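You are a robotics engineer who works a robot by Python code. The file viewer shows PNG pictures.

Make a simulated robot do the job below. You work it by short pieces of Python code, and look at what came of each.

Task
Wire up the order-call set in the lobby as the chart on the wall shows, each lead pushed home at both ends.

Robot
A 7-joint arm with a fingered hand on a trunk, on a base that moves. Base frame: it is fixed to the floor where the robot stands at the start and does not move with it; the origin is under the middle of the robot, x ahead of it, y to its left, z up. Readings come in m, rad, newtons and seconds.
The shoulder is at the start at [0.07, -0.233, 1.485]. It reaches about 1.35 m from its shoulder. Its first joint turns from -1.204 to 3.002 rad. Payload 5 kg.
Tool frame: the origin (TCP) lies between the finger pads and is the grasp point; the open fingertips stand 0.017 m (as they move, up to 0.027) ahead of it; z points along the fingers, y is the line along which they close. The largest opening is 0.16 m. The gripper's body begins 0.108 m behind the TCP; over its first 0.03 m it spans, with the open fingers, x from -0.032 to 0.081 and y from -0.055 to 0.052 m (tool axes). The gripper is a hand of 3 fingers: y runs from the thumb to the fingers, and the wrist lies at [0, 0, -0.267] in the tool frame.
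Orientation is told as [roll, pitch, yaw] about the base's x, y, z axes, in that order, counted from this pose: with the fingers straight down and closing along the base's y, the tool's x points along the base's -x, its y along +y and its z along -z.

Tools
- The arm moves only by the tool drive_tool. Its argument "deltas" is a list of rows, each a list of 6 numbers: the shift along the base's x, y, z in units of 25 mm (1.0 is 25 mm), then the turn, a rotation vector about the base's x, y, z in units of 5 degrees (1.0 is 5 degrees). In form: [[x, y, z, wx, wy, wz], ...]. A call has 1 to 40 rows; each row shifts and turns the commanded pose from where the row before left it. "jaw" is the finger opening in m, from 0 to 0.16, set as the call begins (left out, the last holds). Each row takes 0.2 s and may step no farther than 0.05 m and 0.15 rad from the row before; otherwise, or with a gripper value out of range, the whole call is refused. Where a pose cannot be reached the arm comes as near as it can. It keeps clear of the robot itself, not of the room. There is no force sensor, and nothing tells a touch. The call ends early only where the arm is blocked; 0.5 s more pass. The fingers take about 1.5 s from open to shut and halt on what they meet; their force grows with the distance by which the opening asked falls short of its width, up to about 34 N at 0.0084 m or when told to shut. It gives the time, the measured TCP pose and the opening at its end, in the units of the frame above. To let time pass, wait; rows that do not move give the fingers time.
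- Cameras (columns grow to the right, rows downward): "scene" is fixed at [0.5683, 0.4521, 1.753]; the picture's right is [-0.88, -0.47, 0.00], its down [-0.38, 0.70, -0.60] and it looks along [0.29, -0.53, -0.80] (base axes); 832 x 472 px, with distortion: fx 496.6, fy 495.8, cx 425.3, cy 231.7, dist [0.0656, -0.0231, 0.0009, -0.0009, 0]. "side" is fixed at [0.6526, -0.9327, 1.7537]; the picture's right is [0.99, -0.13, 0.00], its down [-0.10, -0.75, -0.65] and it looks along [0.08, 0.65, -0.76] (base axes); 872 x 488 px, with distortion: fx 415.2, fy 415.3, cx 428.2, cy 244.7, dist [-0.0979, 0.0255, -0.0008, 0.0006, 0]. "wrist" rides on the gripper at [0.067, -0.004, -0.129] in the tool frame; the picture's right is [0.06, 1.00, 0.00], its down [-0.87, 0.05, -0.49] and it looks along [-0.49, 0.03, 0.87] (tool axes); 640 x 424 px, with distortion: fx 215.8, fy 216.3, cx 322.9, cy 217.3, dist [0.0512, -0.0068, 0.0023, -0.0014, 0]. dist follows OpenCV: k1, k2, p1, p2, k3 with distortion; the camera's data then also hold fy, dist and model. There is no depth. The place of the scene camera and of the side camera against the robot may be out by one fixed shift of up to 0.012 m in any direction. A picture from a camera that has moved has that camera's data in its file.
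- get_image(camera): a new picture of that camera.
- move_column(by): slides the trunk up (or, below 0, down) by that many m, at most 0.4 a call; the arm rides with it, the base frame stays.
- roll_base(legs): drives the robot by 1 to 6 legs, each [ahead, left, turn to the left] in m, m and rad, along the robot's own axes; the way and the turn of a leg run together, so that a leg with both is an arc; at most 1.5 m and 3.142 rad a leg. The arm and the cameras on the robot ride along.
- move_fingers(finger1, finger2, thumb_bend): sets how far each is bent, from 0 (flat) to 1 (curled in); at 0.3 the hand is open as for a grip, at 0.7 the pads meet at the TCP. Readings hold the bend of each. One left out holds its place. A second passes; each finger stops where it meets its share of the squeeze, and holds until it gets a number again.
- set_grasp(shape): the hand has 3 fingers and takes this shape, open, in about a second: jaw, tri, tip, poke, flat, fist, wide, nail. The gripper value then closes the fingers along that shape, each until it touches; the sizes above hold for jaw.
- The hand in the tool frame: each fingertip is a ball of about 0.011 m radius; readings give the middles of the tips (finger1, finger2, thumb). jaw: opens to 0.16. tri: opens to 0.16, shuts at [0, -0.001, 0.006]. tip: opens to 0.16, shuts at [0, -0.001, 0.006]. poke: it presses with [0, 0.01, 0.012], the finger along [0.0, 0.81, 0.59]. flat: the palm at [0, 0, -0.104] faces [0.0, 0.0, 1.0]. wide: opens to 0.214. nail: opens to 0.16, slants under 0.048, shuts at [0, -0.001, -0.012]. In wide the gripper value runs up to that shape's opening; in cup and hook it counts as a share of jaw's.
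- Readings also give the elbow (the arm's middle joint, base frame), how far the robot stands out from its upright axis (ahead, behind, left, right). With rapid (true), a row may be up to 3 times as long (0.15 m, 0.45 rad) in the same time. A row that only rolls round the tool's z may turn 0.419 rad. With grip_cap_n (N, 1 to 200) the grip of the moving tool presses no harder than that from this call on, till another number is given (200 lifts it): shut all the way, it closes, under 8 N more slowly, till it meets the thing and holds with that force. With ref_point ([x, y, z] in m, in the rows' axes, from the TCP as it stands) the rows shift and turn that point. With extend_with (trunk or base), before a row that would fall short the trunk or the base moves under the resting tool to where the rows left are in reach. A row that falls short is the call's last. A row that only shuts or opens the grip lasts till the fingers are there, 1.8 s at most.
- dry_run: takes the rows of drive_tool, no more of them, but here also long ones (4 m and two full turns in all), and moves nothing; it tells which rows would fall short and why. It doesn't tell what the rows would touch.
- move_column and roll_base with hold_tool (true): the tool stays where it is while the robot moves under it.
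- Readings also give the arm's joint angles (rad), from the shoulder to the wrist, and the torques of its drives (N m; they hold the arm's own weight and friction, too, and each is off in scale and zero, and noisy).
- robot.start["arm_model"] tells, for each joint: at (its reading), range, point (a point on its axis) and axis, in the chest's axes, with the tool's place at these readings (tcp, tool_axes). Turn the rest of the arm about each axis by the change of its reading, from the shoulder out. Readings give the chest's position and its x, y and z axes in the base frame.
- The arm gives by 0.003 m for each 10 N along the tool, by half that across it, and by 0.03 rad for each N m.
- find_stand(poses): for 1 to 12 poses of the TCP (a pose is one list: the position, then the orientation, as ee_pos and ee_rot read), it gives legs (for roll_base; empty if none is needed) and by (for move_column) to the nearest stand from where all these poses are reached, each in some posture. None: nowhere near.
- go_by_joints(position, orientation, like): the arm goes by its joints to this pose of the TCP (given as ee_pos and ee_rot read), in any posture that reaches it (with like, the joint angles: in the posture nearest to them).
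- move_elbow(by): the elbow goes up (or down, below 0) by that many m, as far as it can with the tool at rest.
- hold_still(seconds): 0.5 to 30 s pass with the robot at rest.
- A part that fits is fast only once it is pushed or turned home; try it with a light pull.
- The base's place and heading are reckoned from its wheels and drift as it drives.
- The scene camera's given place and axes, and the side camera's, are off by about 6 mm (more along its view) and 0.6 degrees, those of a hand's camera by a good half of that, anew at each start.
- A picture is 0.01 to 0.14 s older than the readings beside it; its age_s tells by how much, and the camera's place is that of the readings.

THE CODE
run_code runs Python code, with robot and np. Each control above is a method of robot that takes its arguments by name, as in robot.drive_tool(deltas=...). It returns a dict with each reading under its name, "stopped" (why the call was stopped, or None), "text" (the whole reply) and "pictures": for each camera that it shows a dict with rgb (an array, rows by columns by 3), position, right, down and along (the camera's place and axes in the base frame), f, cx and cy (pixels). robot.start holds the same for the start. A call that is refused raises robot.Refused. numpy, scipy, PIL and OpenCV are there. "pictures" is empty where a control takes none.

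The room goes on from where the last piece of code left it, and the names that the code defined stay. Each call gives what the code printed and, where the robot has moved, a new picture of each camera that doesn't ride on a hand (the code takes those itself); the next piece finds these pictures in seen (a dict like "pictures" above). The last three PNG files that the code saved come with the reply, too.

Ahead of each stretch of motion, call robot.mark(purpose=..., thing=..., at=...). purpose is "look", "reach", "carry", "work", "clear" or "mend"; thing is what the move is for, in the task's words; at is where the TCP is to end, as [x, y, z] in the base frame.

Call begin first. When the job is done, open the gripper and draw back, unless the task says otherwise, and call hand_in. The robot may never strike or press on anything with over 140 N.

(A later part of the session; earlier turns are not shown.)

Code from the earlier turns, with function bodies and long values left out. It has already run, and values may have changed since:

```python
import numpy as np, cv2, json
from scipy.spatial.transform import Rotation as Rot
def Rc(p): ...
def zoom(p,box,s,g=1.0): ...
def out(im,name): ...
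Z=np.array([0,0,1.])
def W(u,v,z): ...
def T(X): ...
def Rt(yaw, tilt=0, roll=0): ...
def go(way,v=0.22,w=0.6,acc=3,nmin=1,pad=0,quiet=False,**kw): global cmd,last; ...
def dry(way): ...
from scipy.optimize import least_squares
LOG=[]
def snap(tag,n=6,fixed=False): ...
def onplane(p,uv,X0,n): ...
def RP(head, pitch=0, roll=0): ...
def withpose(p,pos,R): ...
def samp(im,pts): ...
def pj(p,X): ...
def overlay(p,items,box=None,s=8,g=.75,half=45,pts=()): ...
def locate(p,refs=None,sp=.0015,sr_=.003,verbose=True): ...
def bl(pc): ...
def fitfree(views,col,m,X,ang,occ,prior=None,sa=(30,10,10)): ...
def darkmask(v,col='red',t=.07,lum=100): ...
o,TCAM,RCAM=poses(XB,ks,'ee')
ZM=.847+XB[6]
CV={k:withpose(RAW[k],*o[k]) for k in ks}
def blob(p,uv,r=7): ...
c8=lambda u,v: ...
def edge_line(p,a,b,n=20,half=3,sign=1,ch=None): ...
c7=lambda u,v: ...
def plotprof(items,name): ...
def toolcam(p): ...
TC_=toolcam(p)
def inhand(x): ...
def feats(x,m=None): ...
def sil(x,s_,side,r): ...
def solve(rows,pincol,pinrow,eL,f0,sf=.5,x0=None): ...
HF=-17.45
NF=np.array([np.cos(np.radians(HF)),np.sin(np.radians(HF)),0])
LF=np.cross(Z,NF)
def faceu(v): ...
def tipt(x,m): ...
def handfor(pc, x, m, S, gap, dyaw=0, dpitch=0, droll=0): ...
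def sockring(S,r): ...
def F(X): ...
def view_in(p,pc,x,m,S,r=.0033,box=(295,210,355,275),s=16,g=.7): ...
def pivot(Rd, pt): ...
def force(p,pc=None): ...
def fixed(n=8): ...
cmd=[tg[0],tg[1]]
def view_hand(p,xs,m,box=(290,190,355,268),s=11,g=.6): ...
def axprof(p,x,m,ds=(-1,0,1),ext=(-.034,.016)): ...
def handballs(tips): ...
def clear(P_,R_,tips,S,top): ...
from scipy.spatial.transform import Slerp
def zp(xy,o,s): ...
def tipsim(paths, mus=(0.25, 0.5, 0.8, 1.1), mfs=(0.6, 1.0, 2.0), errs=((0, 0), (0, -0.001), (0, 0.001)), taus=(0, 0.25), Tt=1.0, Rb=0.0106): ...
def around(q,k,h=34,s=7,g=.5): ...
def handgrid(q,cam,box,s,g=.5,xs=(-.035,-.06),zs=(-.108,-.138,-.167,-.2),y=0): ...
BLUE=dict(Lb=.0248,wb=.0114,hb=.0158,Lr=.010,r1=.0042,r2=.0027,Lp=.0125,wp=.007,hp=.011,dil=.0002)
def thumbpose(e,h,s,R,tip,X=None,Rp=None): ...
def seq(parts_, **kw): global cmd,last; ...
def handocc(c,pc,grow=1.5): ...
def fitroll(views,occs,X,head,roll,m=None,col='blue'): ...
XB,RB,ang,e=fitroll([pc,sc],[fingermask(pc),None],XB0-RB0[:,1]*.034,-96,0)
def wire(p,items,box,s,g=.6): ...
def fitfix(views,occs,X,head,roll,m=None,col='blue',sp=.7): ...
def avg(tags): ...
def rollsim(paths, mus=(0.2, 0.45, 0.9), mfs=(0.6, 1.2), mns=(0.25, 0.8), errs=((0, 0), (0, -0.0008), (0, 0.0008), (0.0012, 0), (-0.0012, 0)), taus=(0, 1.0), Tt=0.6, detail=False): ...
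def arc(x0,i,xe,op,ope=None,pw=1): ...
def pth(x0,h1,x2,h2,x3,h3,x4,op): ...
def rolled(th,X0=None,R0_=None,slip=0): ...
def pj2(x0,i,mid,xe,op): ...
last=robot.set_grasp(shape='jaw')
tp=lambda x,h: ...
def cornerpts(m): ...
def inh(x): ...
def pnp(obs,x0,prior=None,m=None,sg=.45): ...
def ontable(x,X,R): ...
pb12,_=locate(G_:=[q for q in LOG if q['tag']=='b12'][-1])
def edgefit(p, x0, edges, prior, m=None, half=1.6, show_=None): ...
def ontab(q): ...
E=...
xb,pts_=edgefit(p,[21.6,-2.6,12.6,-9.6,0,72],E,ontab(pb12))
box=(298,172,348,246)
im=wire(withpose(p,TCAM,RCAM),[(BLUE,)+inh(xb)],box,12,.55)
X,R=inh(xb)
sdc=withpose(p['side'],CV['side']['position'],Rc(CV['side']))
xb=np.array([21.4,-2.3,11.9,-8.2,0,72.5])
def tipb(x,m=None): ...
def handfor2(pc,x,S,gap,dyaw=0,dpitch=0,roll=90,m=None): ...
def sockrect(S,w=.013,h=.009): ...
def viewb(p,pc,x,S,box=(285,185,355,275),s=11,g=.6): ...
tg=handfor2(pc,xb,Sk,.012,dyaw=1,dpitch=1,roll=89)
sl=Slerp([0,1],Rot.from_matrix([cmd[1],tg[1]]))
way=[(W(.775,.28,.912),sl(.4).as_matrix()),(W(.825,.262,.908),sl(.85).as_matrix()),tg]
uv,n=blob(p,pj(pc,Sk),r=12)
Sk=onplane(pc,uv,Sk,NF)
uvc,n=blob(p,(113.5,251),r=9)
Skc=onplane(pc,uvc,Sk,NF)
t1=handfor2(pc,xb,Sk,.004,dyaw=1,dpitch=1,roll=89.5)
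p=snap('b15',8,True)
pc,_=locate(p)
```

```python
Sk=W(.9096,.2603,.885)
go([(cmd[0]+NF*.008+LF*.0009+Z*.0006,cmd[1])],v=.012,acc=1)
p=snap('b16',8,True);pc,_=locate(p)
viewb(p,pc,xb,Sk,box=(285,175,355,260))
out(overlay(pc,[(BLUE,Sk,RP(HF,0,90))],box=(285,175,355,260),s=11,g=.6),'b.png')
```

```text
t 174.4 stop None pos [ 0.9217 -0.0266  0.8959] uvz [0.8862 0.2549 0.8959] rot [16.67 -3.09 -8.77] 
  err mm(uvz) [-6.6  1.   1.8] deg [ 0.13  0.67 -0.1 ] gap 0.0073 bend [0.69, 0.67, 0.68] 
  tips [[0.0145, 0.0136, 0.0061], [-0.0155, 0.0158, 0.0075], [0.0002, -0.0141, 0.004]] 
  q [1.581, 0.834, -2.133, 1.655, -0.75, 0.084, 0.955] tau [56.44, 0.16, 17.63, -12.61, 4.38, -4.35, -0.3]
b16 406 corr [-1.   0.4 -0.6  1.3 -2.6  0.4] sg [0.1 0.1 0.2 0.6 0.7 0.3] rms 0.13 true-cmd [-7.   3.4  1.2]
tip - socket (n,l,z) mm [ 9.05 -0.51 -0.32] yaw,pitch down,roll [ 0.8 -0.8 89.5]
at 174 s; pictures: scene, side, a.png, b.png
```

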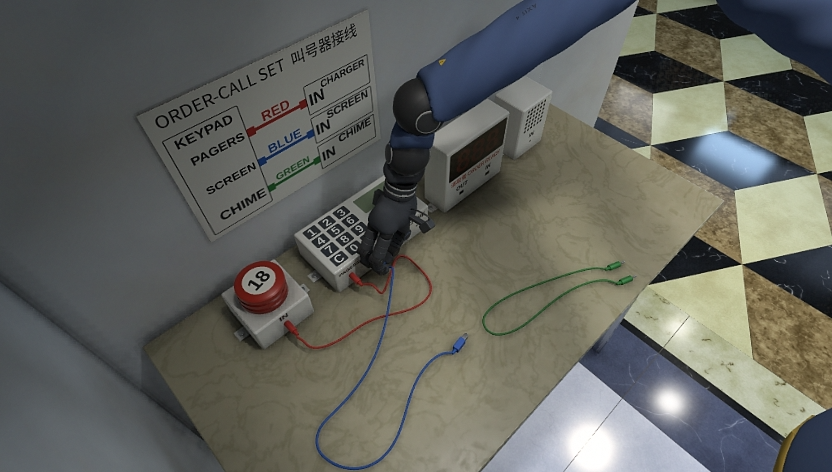

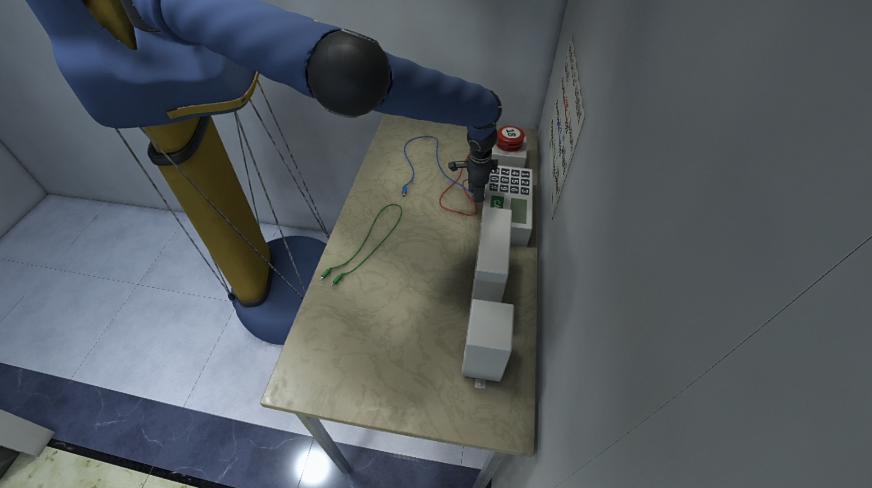

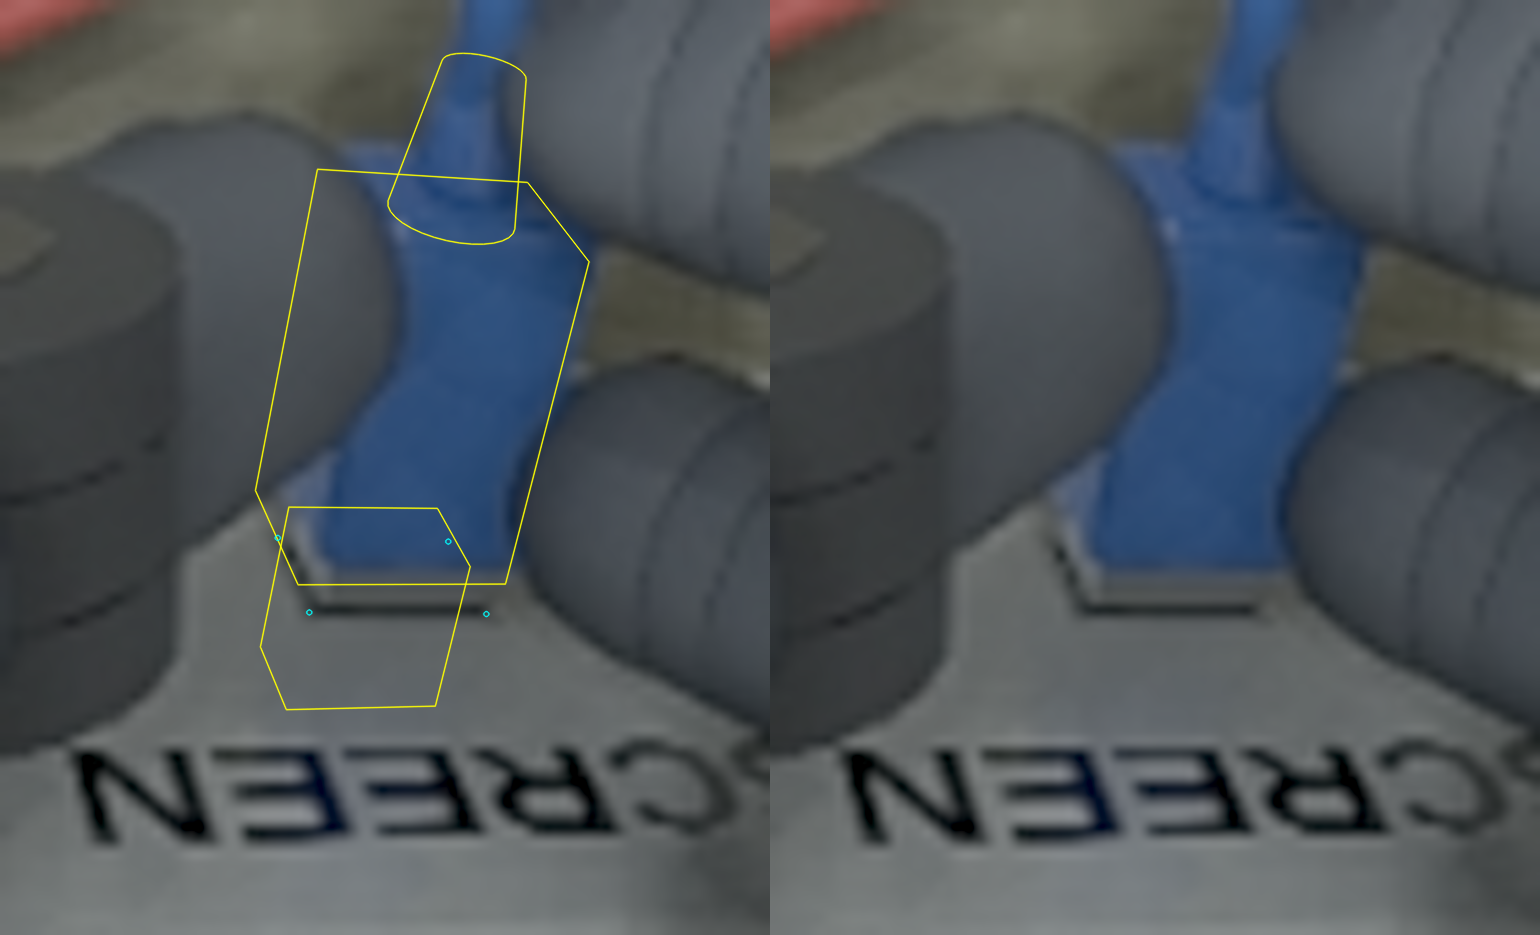

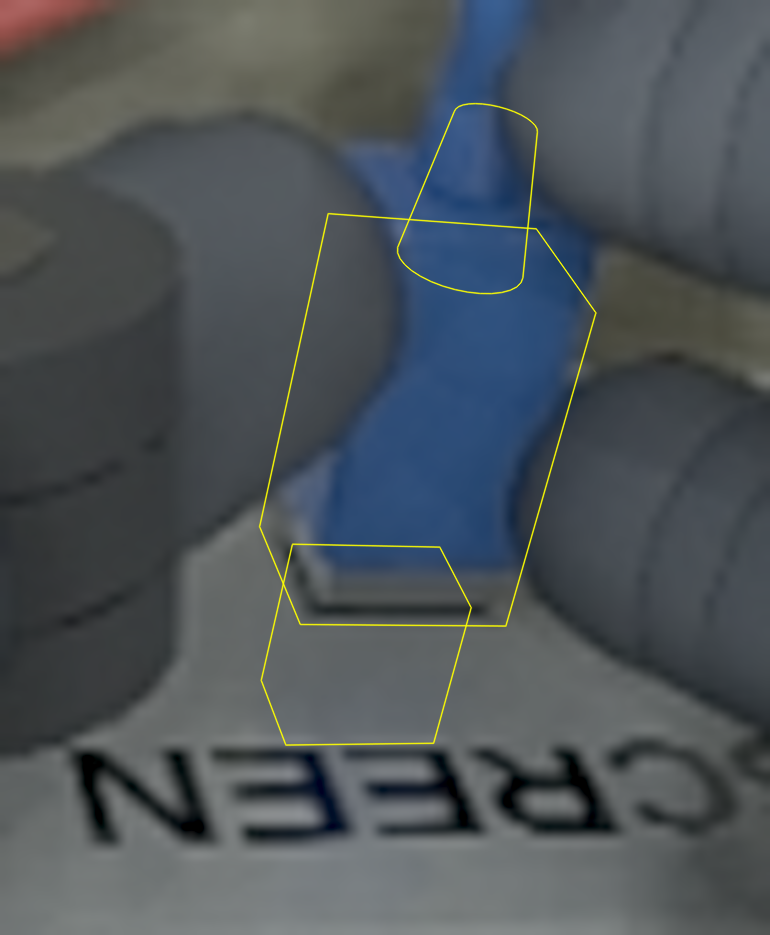

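```python
def rowprof(q,c0,c1,r0,r1):
    g=q['f32'][r0:r1,c0:c1].mean(1);return g
for t in ('b13','b14','b15','b16'):
    q=[q for q in LOG if q['tag']==t][-1]
    b=q['f32'][...,2]-q['f32'][...,0]
    col=b[215:235,318:324].mean(1);hi=col[:4].mean();lo=col[-4:].mean();fr=215+np.clip((col-lo)/(hi-lo),0,1).sum()-.5
    print(t,'front row',round(fr,2))
ims=[zoom([q for q in LOG if q['tag']==t][-1],(303,180,345,240),9,.55) for t in ('b13','b14','b15','b16')]
im=np.hstack(ims)
for r_ in (189,198,228): im[int((r_-180+.5)*9),::6]=255
out(im,'a.png')
print('ball gaps to the face',[round(float((Sk-c)@NF*1000-r),1) for c,r in zip(bl(pc),(10.6,10.6,11.9))])
X,R=inh(xb);sdc=withpose(p['side'],CV['side']['position'],Rc(CV['side']));scc=withpose(p['scene'],CV['scene']['position'],Rc(CV['scene']))
out(overlay(scc,[(BLUE,Sk-NF*.004,RP(HF,0,90))],half=26,s=17,g=.5,pts=bl(pc)),'b.png')
```

```text
b13 front row 227.8
b14 front row 227.8
b15 front row 227.1
b16 front row 225.94
ball gaps to the face [30.4, 1.1, 10.5]
at 174 s; pictures: a.png, b.png
```

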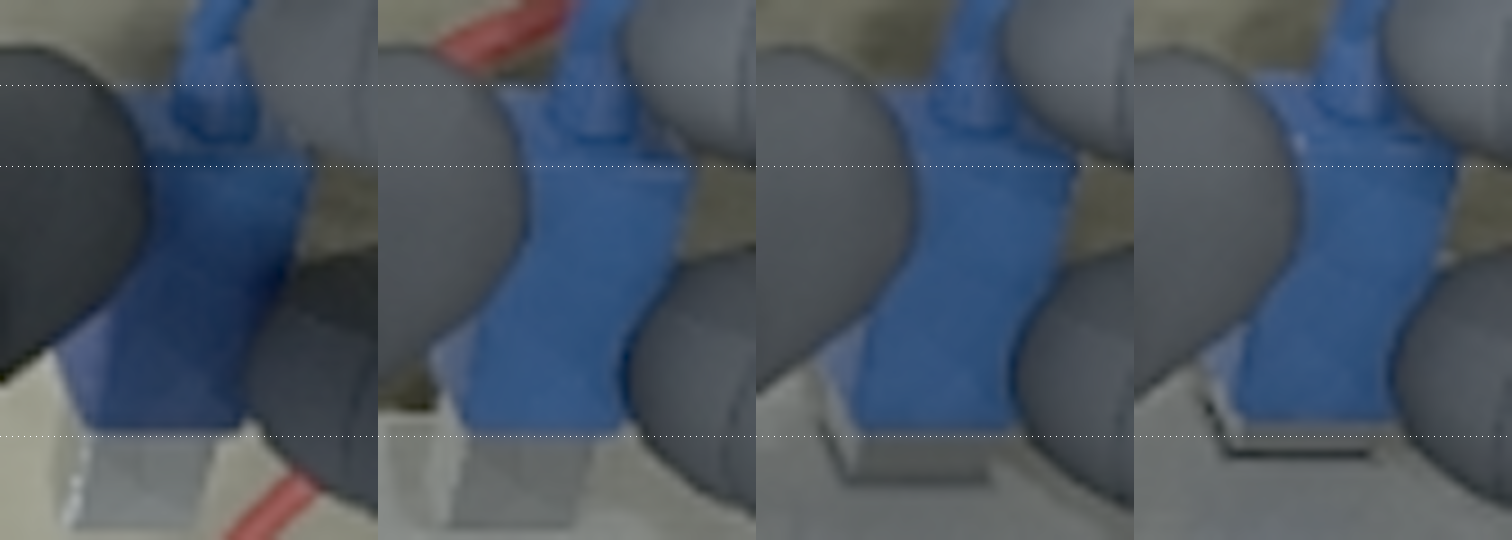

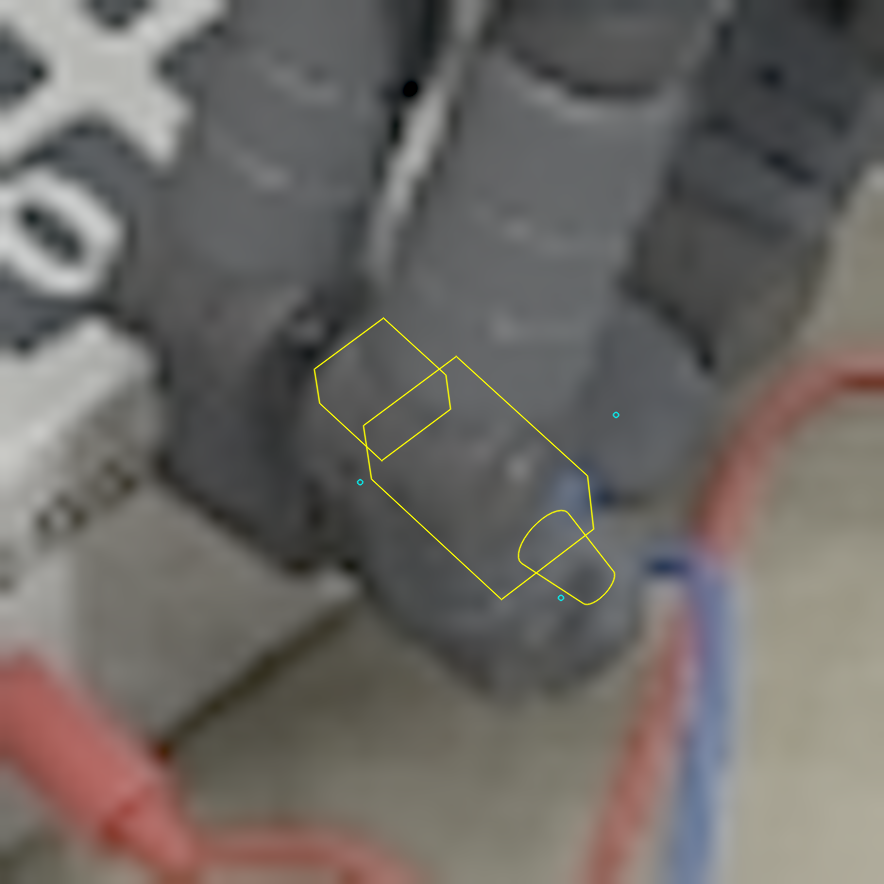

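```python
OFF=np.array([-.0009,.0031,.0009])
def regrip_pose(S,gap,s,yaw,tilt,roll=0,dz=0):
    R_=Rt(HF+yaw,tilt,roll);return (S-NF*(gap+s)+Z*dz-R_@np.array([-.0075,0,.0055])-OFF,R_)
tg=regrip_pose(Sk,.0044,.021,14,6)
print(T(tg[0]-cmd[0])*1000,dry([tg,(tg[0]+NF*.015,tg[1])]))
robot.mark(purpose='reach',thing='grip the blue plug further back to push it home',at=[float(a) for a in tg[0]])
go([(cmd[0]-NF*.006,cmd[1])],v=.015,acc=1,quiet=True)
go([tuple(cmd)],acc=1,jaw=.024,pad=1,quiet=True)
q=snap('b17',3)
go([(cmd[0]-NF*.004+Z*.001,cmd[1]),tg],v=.03,w=.3,acc=2)
p=snap('b18',8,True);pc,_=locate(p)
box=(280,170,365,265)
out(np.hstack([zoom(q,box,8,.6),overlay(pc,[(BLUE,Sk-NF*.0044,RP(HF,0,90))],box=box,s=8,g=.6,pts=sockrect(Sk))]),'a.png')
print([((c-Sk+NF*.0044)@RP(HF)*1000).round(1) for c in bl(pc)])
```

```text
[-14.5347   1.6561  -5.3274] every row is in reach
fingertips at the last pose, as now bent (base frame): [[0.915, -0.011, 0.882], [0.945, -0.01, 0.884], [0.928, -0.039, 0.886]]
t 178.6 stop None pos [ 0.9141 -0.0206  0.889 ] uvz [0.8771 0.2583 0.889 ] rot [ 0.29 -5.67 -3.55] 
  err mm(uvz) [-1.1  2.8  0.2] deg [ 0.3   0.31 -0.07] gap 0.025 bend [0.64, 0.64, 0.64] 
  tips [[0.0154, 0.0225, 0.0057], [-0.0153, 0.0232, 0.0057], [-0.0002, -0.0247, 0.005]] 
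  q [1.599, 0.707, -2.15, 1.691, -0.955, -0.134, 1.019] tau [51.61, -1.12, 12.61, -1.02, 0.13, -0.4, -0.27]
b18 208 corr [ 0.  -1.2  0.7 -0.1 -2.2  1.6] sg [0.1 0.2 0.2 1.4 2.1 0.5] rms 0.18 true-cmd [-0.2  1.8  0.9]
[array([-47.5,  15.3,  -2.4]), array([-18.1,  23.4,   0.7]), array([-21.1, -26.8,  -0.4])]
at 179 s; pictures: scene, side, a.png
```

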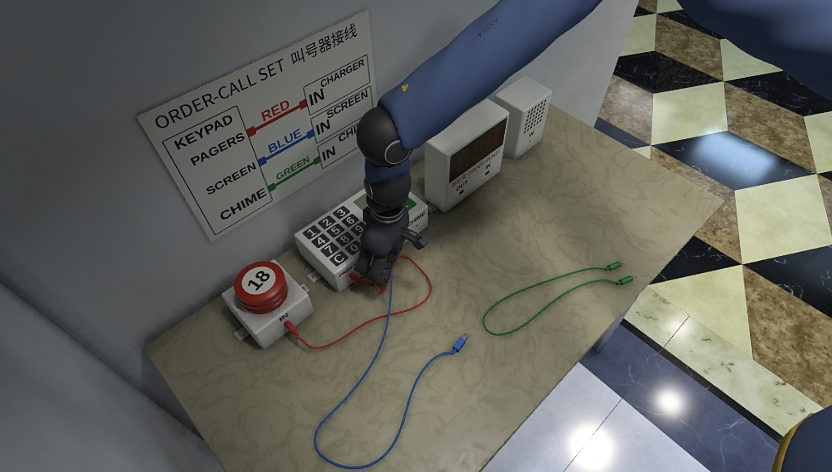

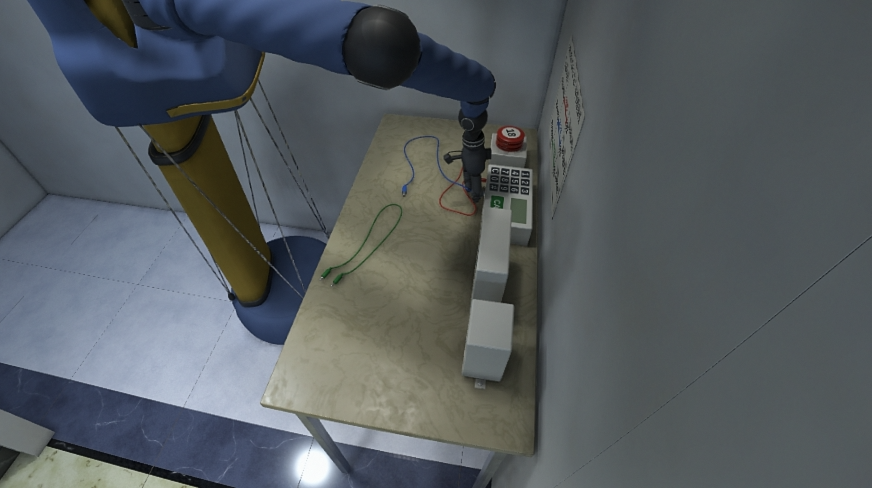

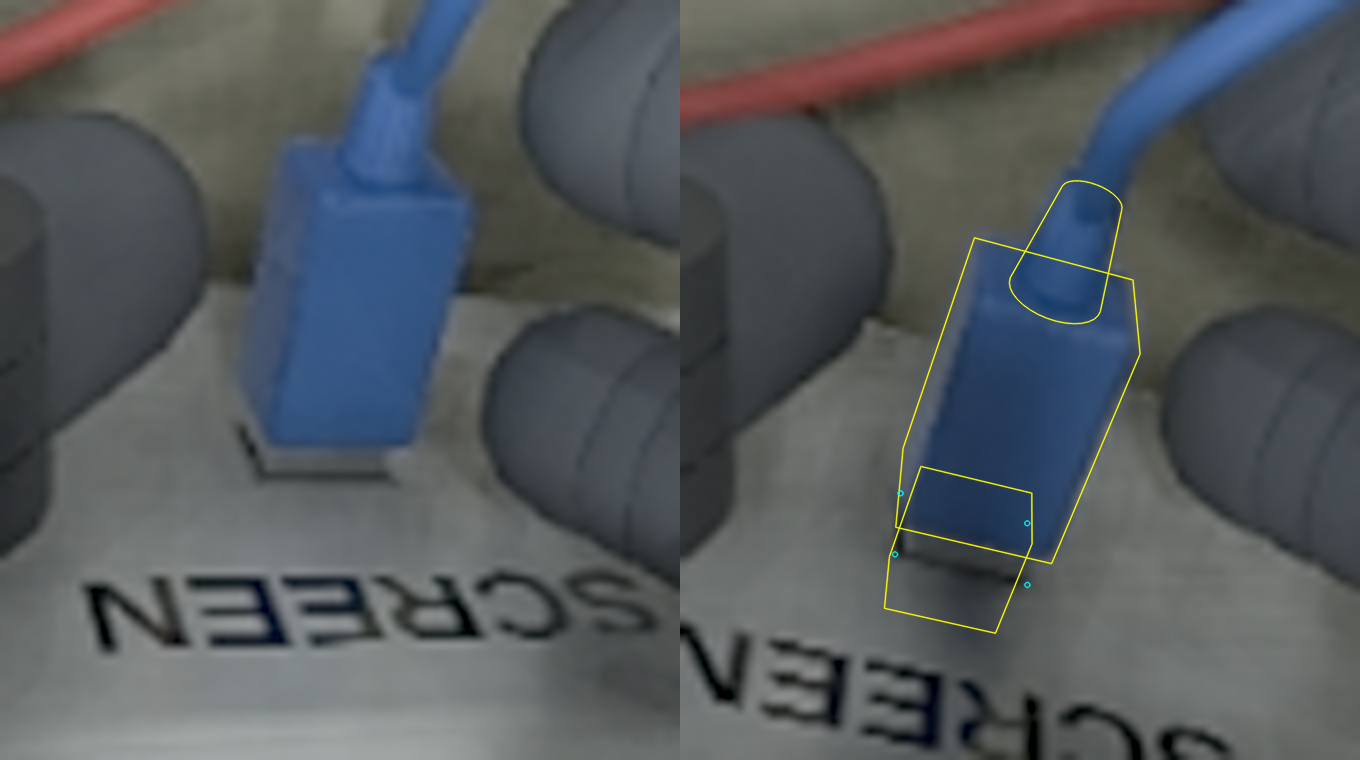

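```python
go([(cmd[0]+LF*.001-NF*.001,cmd[1])],v=.02,acc=1,quiet=True)
go([tuple(cmd)],acc=1,jaw=.002,grip_cap_n=30,pad=2,quiet=True)
q=snap('b19',4);qc,_=locate(q)
robot.mark(purpose='work',thing='push the blue plug home in keypad SCREEN',at=[float(a) for a in cmd[0]+NF*.0044])
go([(cmd[0]+NF*.0095,cmd[1])],v=.012,acc=1)
p=snap('b20',8,True);pc,_=locate(p)
box=(280,170,365,265)
out(np.hstack([overlay(qc,[(BLUE,Sk-NF*.0044,RP(HF,0,90))],box=box,s=8,g=.6,pts=sockrect(Sk)),overlay(pc,[(BLUE,Sk,RP(HF,0,90))],box=box,s=8,g=.6,pts=sockrect(Sk))]),'a.png')
out(zoom(p,box,10,.6),'b.png')
print([((c-Sk)@RP(HF)*1000).round(1) for c in bl(pc)])
```

```text
b19 228 corr [-1.6  0.4  0.3  0.7 -1.   1. ] sg [0.1 0.2 0.1 1.2 1.8 0.5] rms 0.19 true-cmd [-0.4  2.5  1.3]
t 181.9 stop None pos [ 0.9175 -0.0217  0.8898] uvz [0.8807 0.2583 0.8898] rot [ 0.17 -5.61 -3.5 ] 
  err mm(uvz) [-6.   1.7  1. ] deg [ 0.19  0.37 -0.03] gap 0.0037 bend [0.73, 0.68, 0.68] 
  tips [[0.0145, 0.0003, 0.0034], [-0.0149, 0.0158, 0.0062], [-0.0002, -0.013, 0.004]] 
  q [1.595, 0.702, -2.147, 1.674, -0.958, -0.124, 1.011] tau [59.1, -0.25, 16.46, -9.4, 2.56, -3.61, -0.26]
b20 199 corr [-0.3 -0.3 -0.2  0.1 -1.1  0.9] sg [0.1 0.2 0.1 1.2 2.  0.5] rms 0.18 true-cmd [-5.5  3.2  0.8]
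[array([-42.9,  -5.3,  -0.2]), array([-18. ,  16.9,  -0. ]), array([-25.4, -14.7,   0.6])]
at 182 s; pictures: scene, side, a.png, b.png
```

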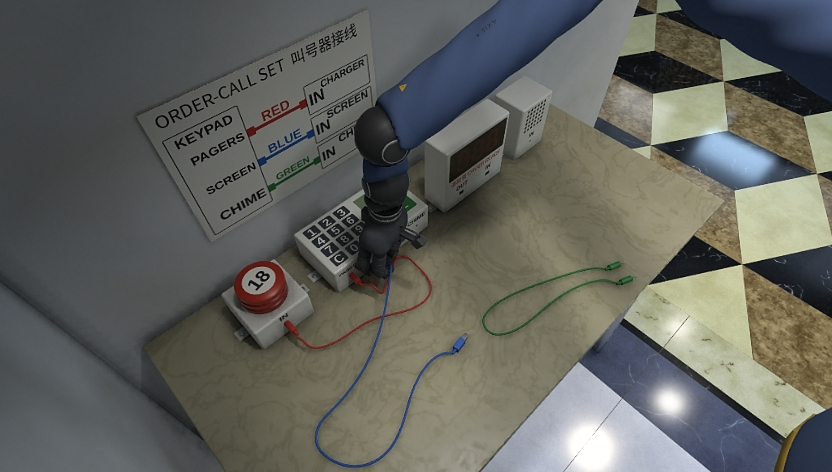

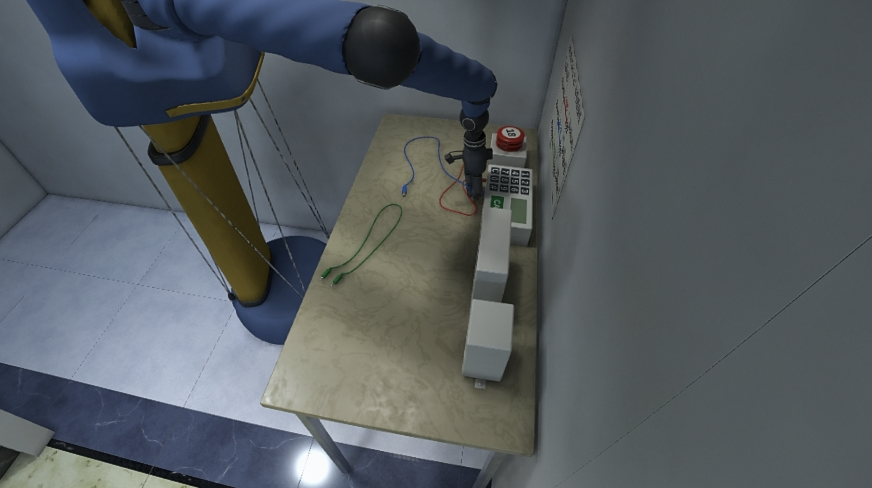

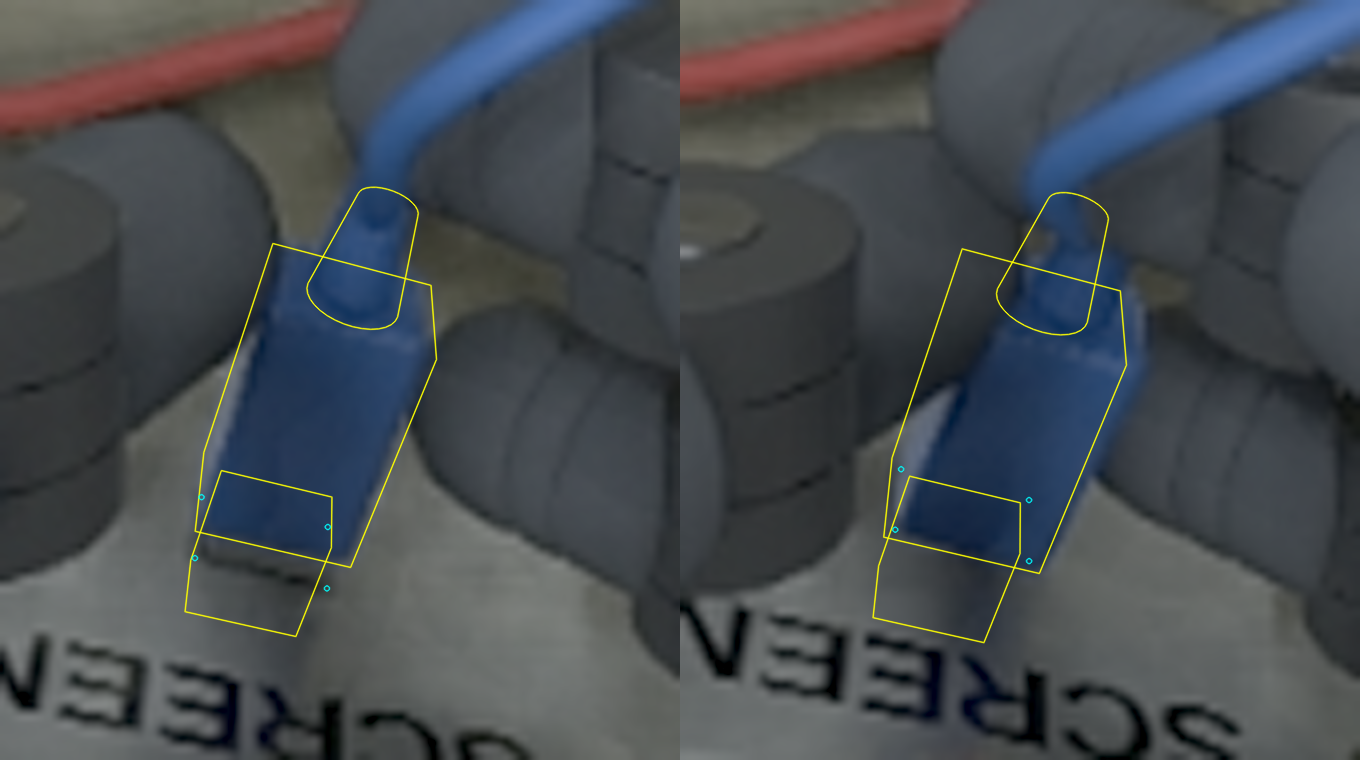

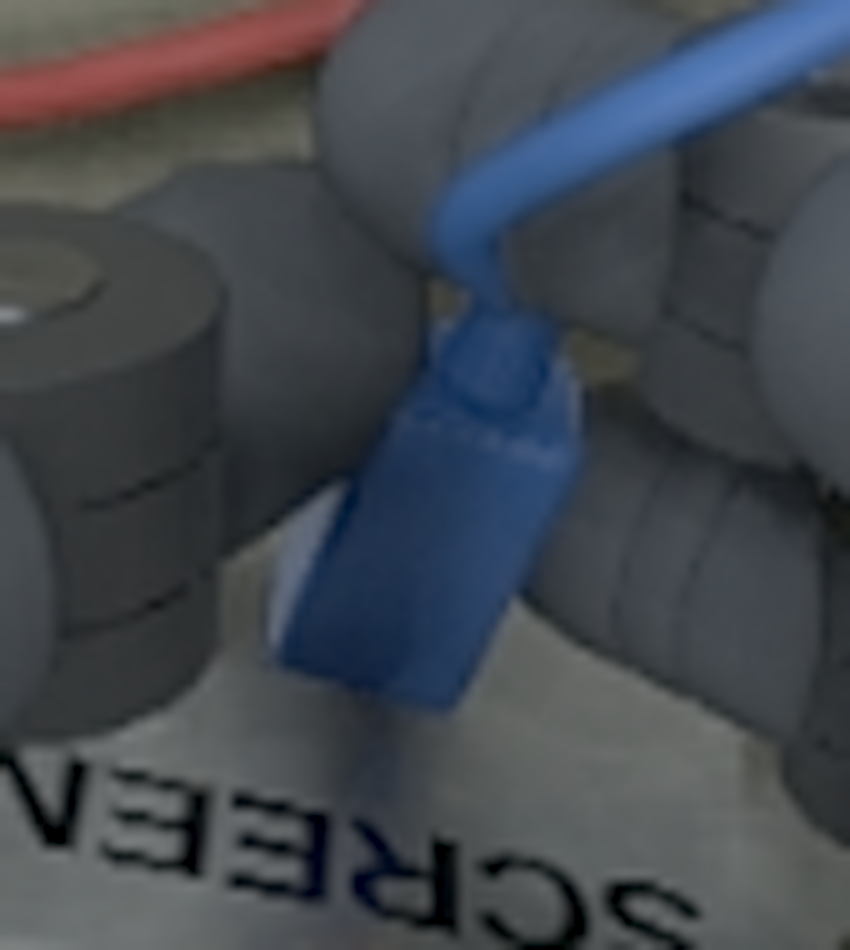

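```python
go([(cmd[0]+NF*.0025-LF*.0015,cmd[1])],v=.008,acc=1)
q=p;qc=pc
p=snap('b21',8,True);pc,_=locate(p)
out(np.hstack([overlay(c,[(BLUE,Sk,RP(HF,0,90))],box=box,s=8,g=.6,pts=sockrect(Sk)) for c in (qc,pc)]),'a.png')
print([((c-Sk)@RP(HF)*1000).round(1) for c in bl(pc)])
```

```text
t 182.5 stop None pos [ 0.9176 -0.0239  0.8892] uvz [0.8814 0.2562 0.8892] rot [ 0.17 -5.5  -3.27] 
  err mm(uvz) [-7.8  1.1  0.4] deg [0.2  0.49 0.2 ] gap 0.0038 bend [0.73, 0.68, 0.68] 
  tips [[0.0145, 0.0003, 0.0034], [-0.0149, 0.0158, 0.0062], [0.0004, -0.0122, 0.0033]] 
  q [1.595, 0.703, -2.147, 1.67, -0.958, -0.119, 1.004] tau [62.33, 1.78, 16.6, -13.82, 2.9, -5.11, -0.14]
b21 193 corr [-0.2  0.9  0.2  0.6 -1.6 -0.2] sg [0.1 0.2 0.2 1.3 2.2 0.6] rms 0.18 true-cmd [-7.3  4.4  0.7]
[array([-42.4,  -6.3,  -0.4]), array([-17.6,  16. ,  -0.2]), array([-25.7, -15. ,   1.1])]
at 182 s; pictures: scene, side, a.png
```

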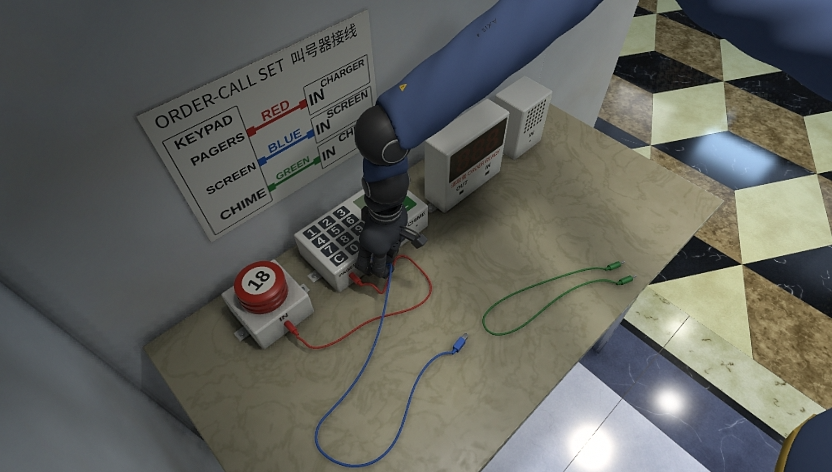

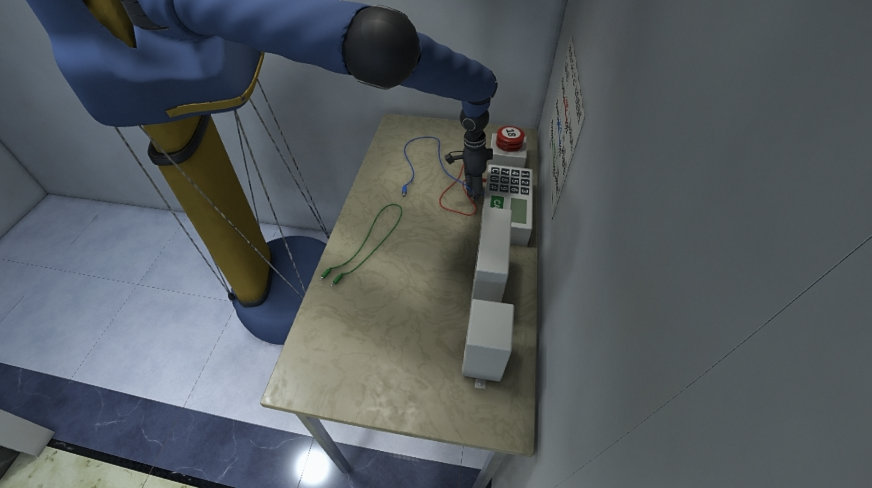

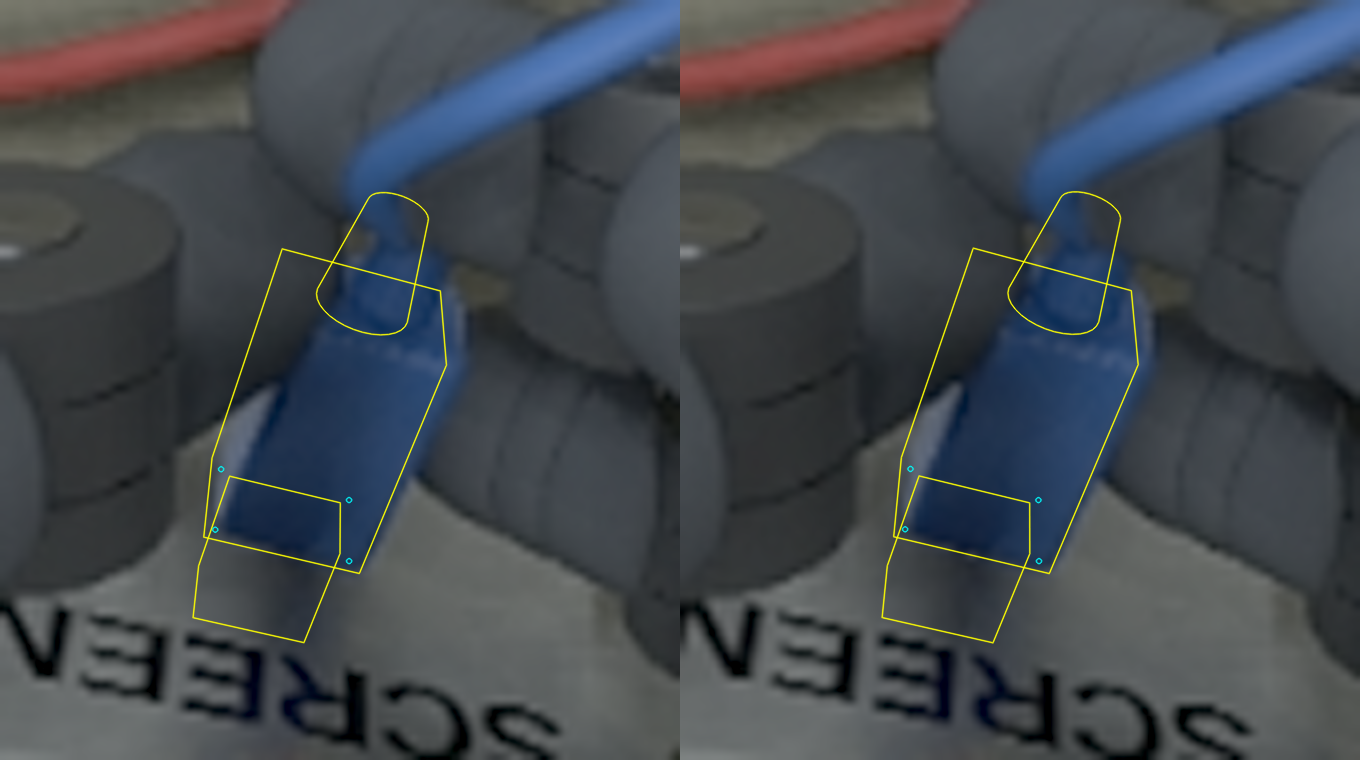

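```python
go([(cmd[0]-NF*.0086+LF*.0006,cmd[1])],v=.015,acc=1)
p=snap('b22',8,True);pc,_=locate(p)
out(overlay(pc,[(BLUE,Sk,RP(HF,0,90))],box=box,s=8,g=.6,pts=sockrect(Sk)),'a.png')
sc,sd=fixed(8)
XB,RB,ang,e=fitfix([sc,sd],[None,None],XB,-94.7,0,sp=.05);print(T(XB).round(4),ang,e);RB=RP(ang[0]);hB=ang[0]
out(wire(sc,[(BLUE,XB,RB)],(440,325,480,365),18),'b.png')
```

```text
t 183.3 stop None pos [ 0.9173 -0.0228  0.8897] uvz [0.8808 0.2572 0.8897] rot [ 0.06 -5.9  -3.55] 
  err mm(uvz) [0.2 1.5 0.9] deg [ 0.06  0.09 -0.1 ] gap 0.0038 bend [0.73, 0.68, 0.68] 
  tips [[0.0145, 0.0003, 0.0034], [-0.0149, 0.0158, 0.0062], [-0.0002, -0.0124, 0.0024]] 
  q [1.595, 0.707, -2.143, 1.684, -0.96, -0.134, 1.014] tau [52.05, -2.14, 14.19, -0.43, 1.11, -0.13, -0.26]
b22 201 corr [-0.5  0.9 -0.2  1.5 -1.1  2. ] sg [0.1 0.2 0.2 1.3 2.1 0.6] rms 0.18 true-cmd [0.2 2.2 0.7]
[0.6576 0.2493 0.8569] [-99.7  -0. ] 0.7
at 183 s; pictures: scene, side, a.png, b.png
```

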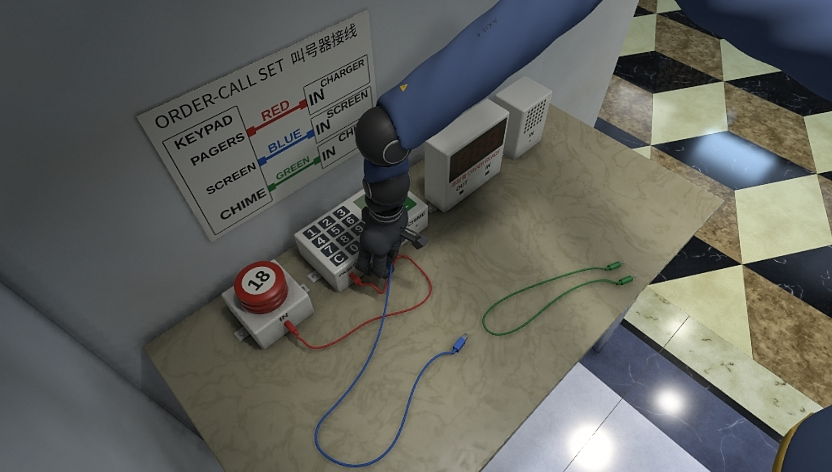

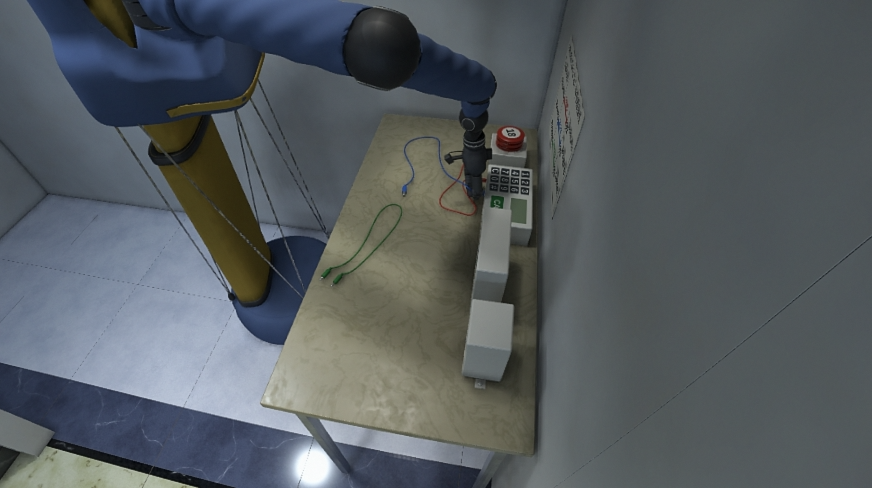

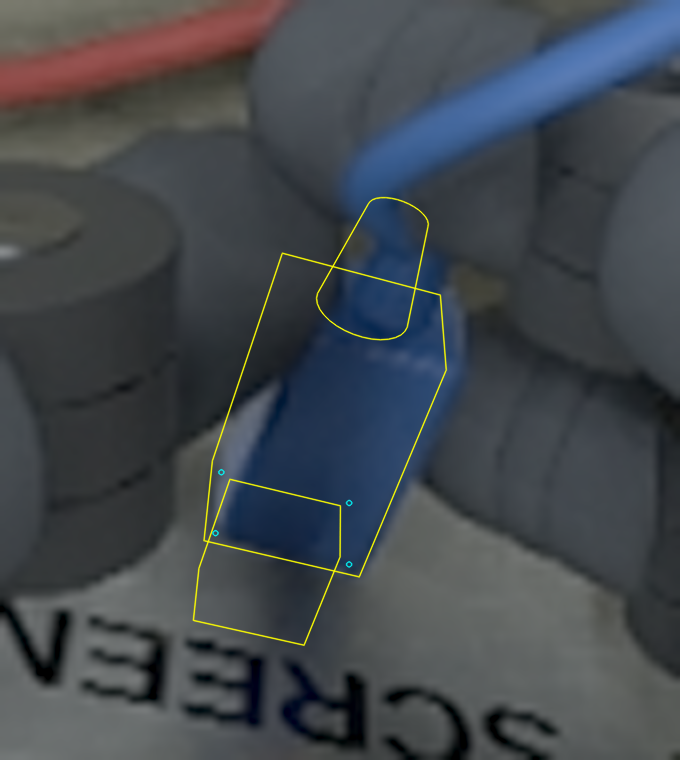

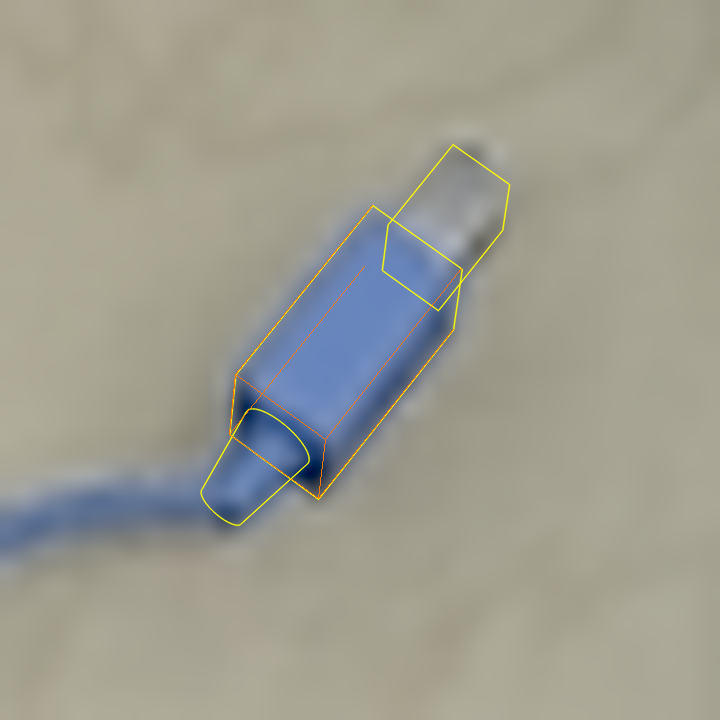

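```python
P0,R0_=cmd[0].copy(),cmd[1].copy()
Pm=P0-NF*.022+Z*.045+LF*.004
robot.mark(purpose='clear',thing='blue lead in keypad SCREEN',at=[float(a) for a in Pm])
go([(P0+NF*.001,R0_)],acc=1,jaw=.028,pad=1,quiet=True)
go([(P0-NF*.003+Z*.015+LF*.004,R0_),(Pm,Rt(-12,4,0))],v=.07,acc=2,quiet=True)
q=snap('b23',6);qc,_=locate(q)
out(np.hstack([overlay(qc,[(BLUE,Sk,RP(HF,0,90))],half=36,s=9,g=.6),zoom(q,tuple(int(a) for a in np.r_[pj(qc,Sk-NF*.008).astype(int)-36,pj(qc,Sk-NF*.008).astype(int)+36]),9,.6)]),'a.png')
print(last['fingertips'])
out(zoom(q,(0,0,640,424),2,.7),'b.png')
```

```text
b23 520 corr [ 0.4  0.7 -0.6  0.2 -3.4  0.3] sg [0.1 0.1 0.1 0.7 1.2 0.3] rms 0.15 true-cmd [-0.6  3.1  1.3]
[[0.0146, 0.0246, 0.0073], [-0.0152, 0.0253, 0.0057], [0.0007, -0.0257, 0.0045]]
at 186 s; pictures: scene, side, a.png, b.png
```

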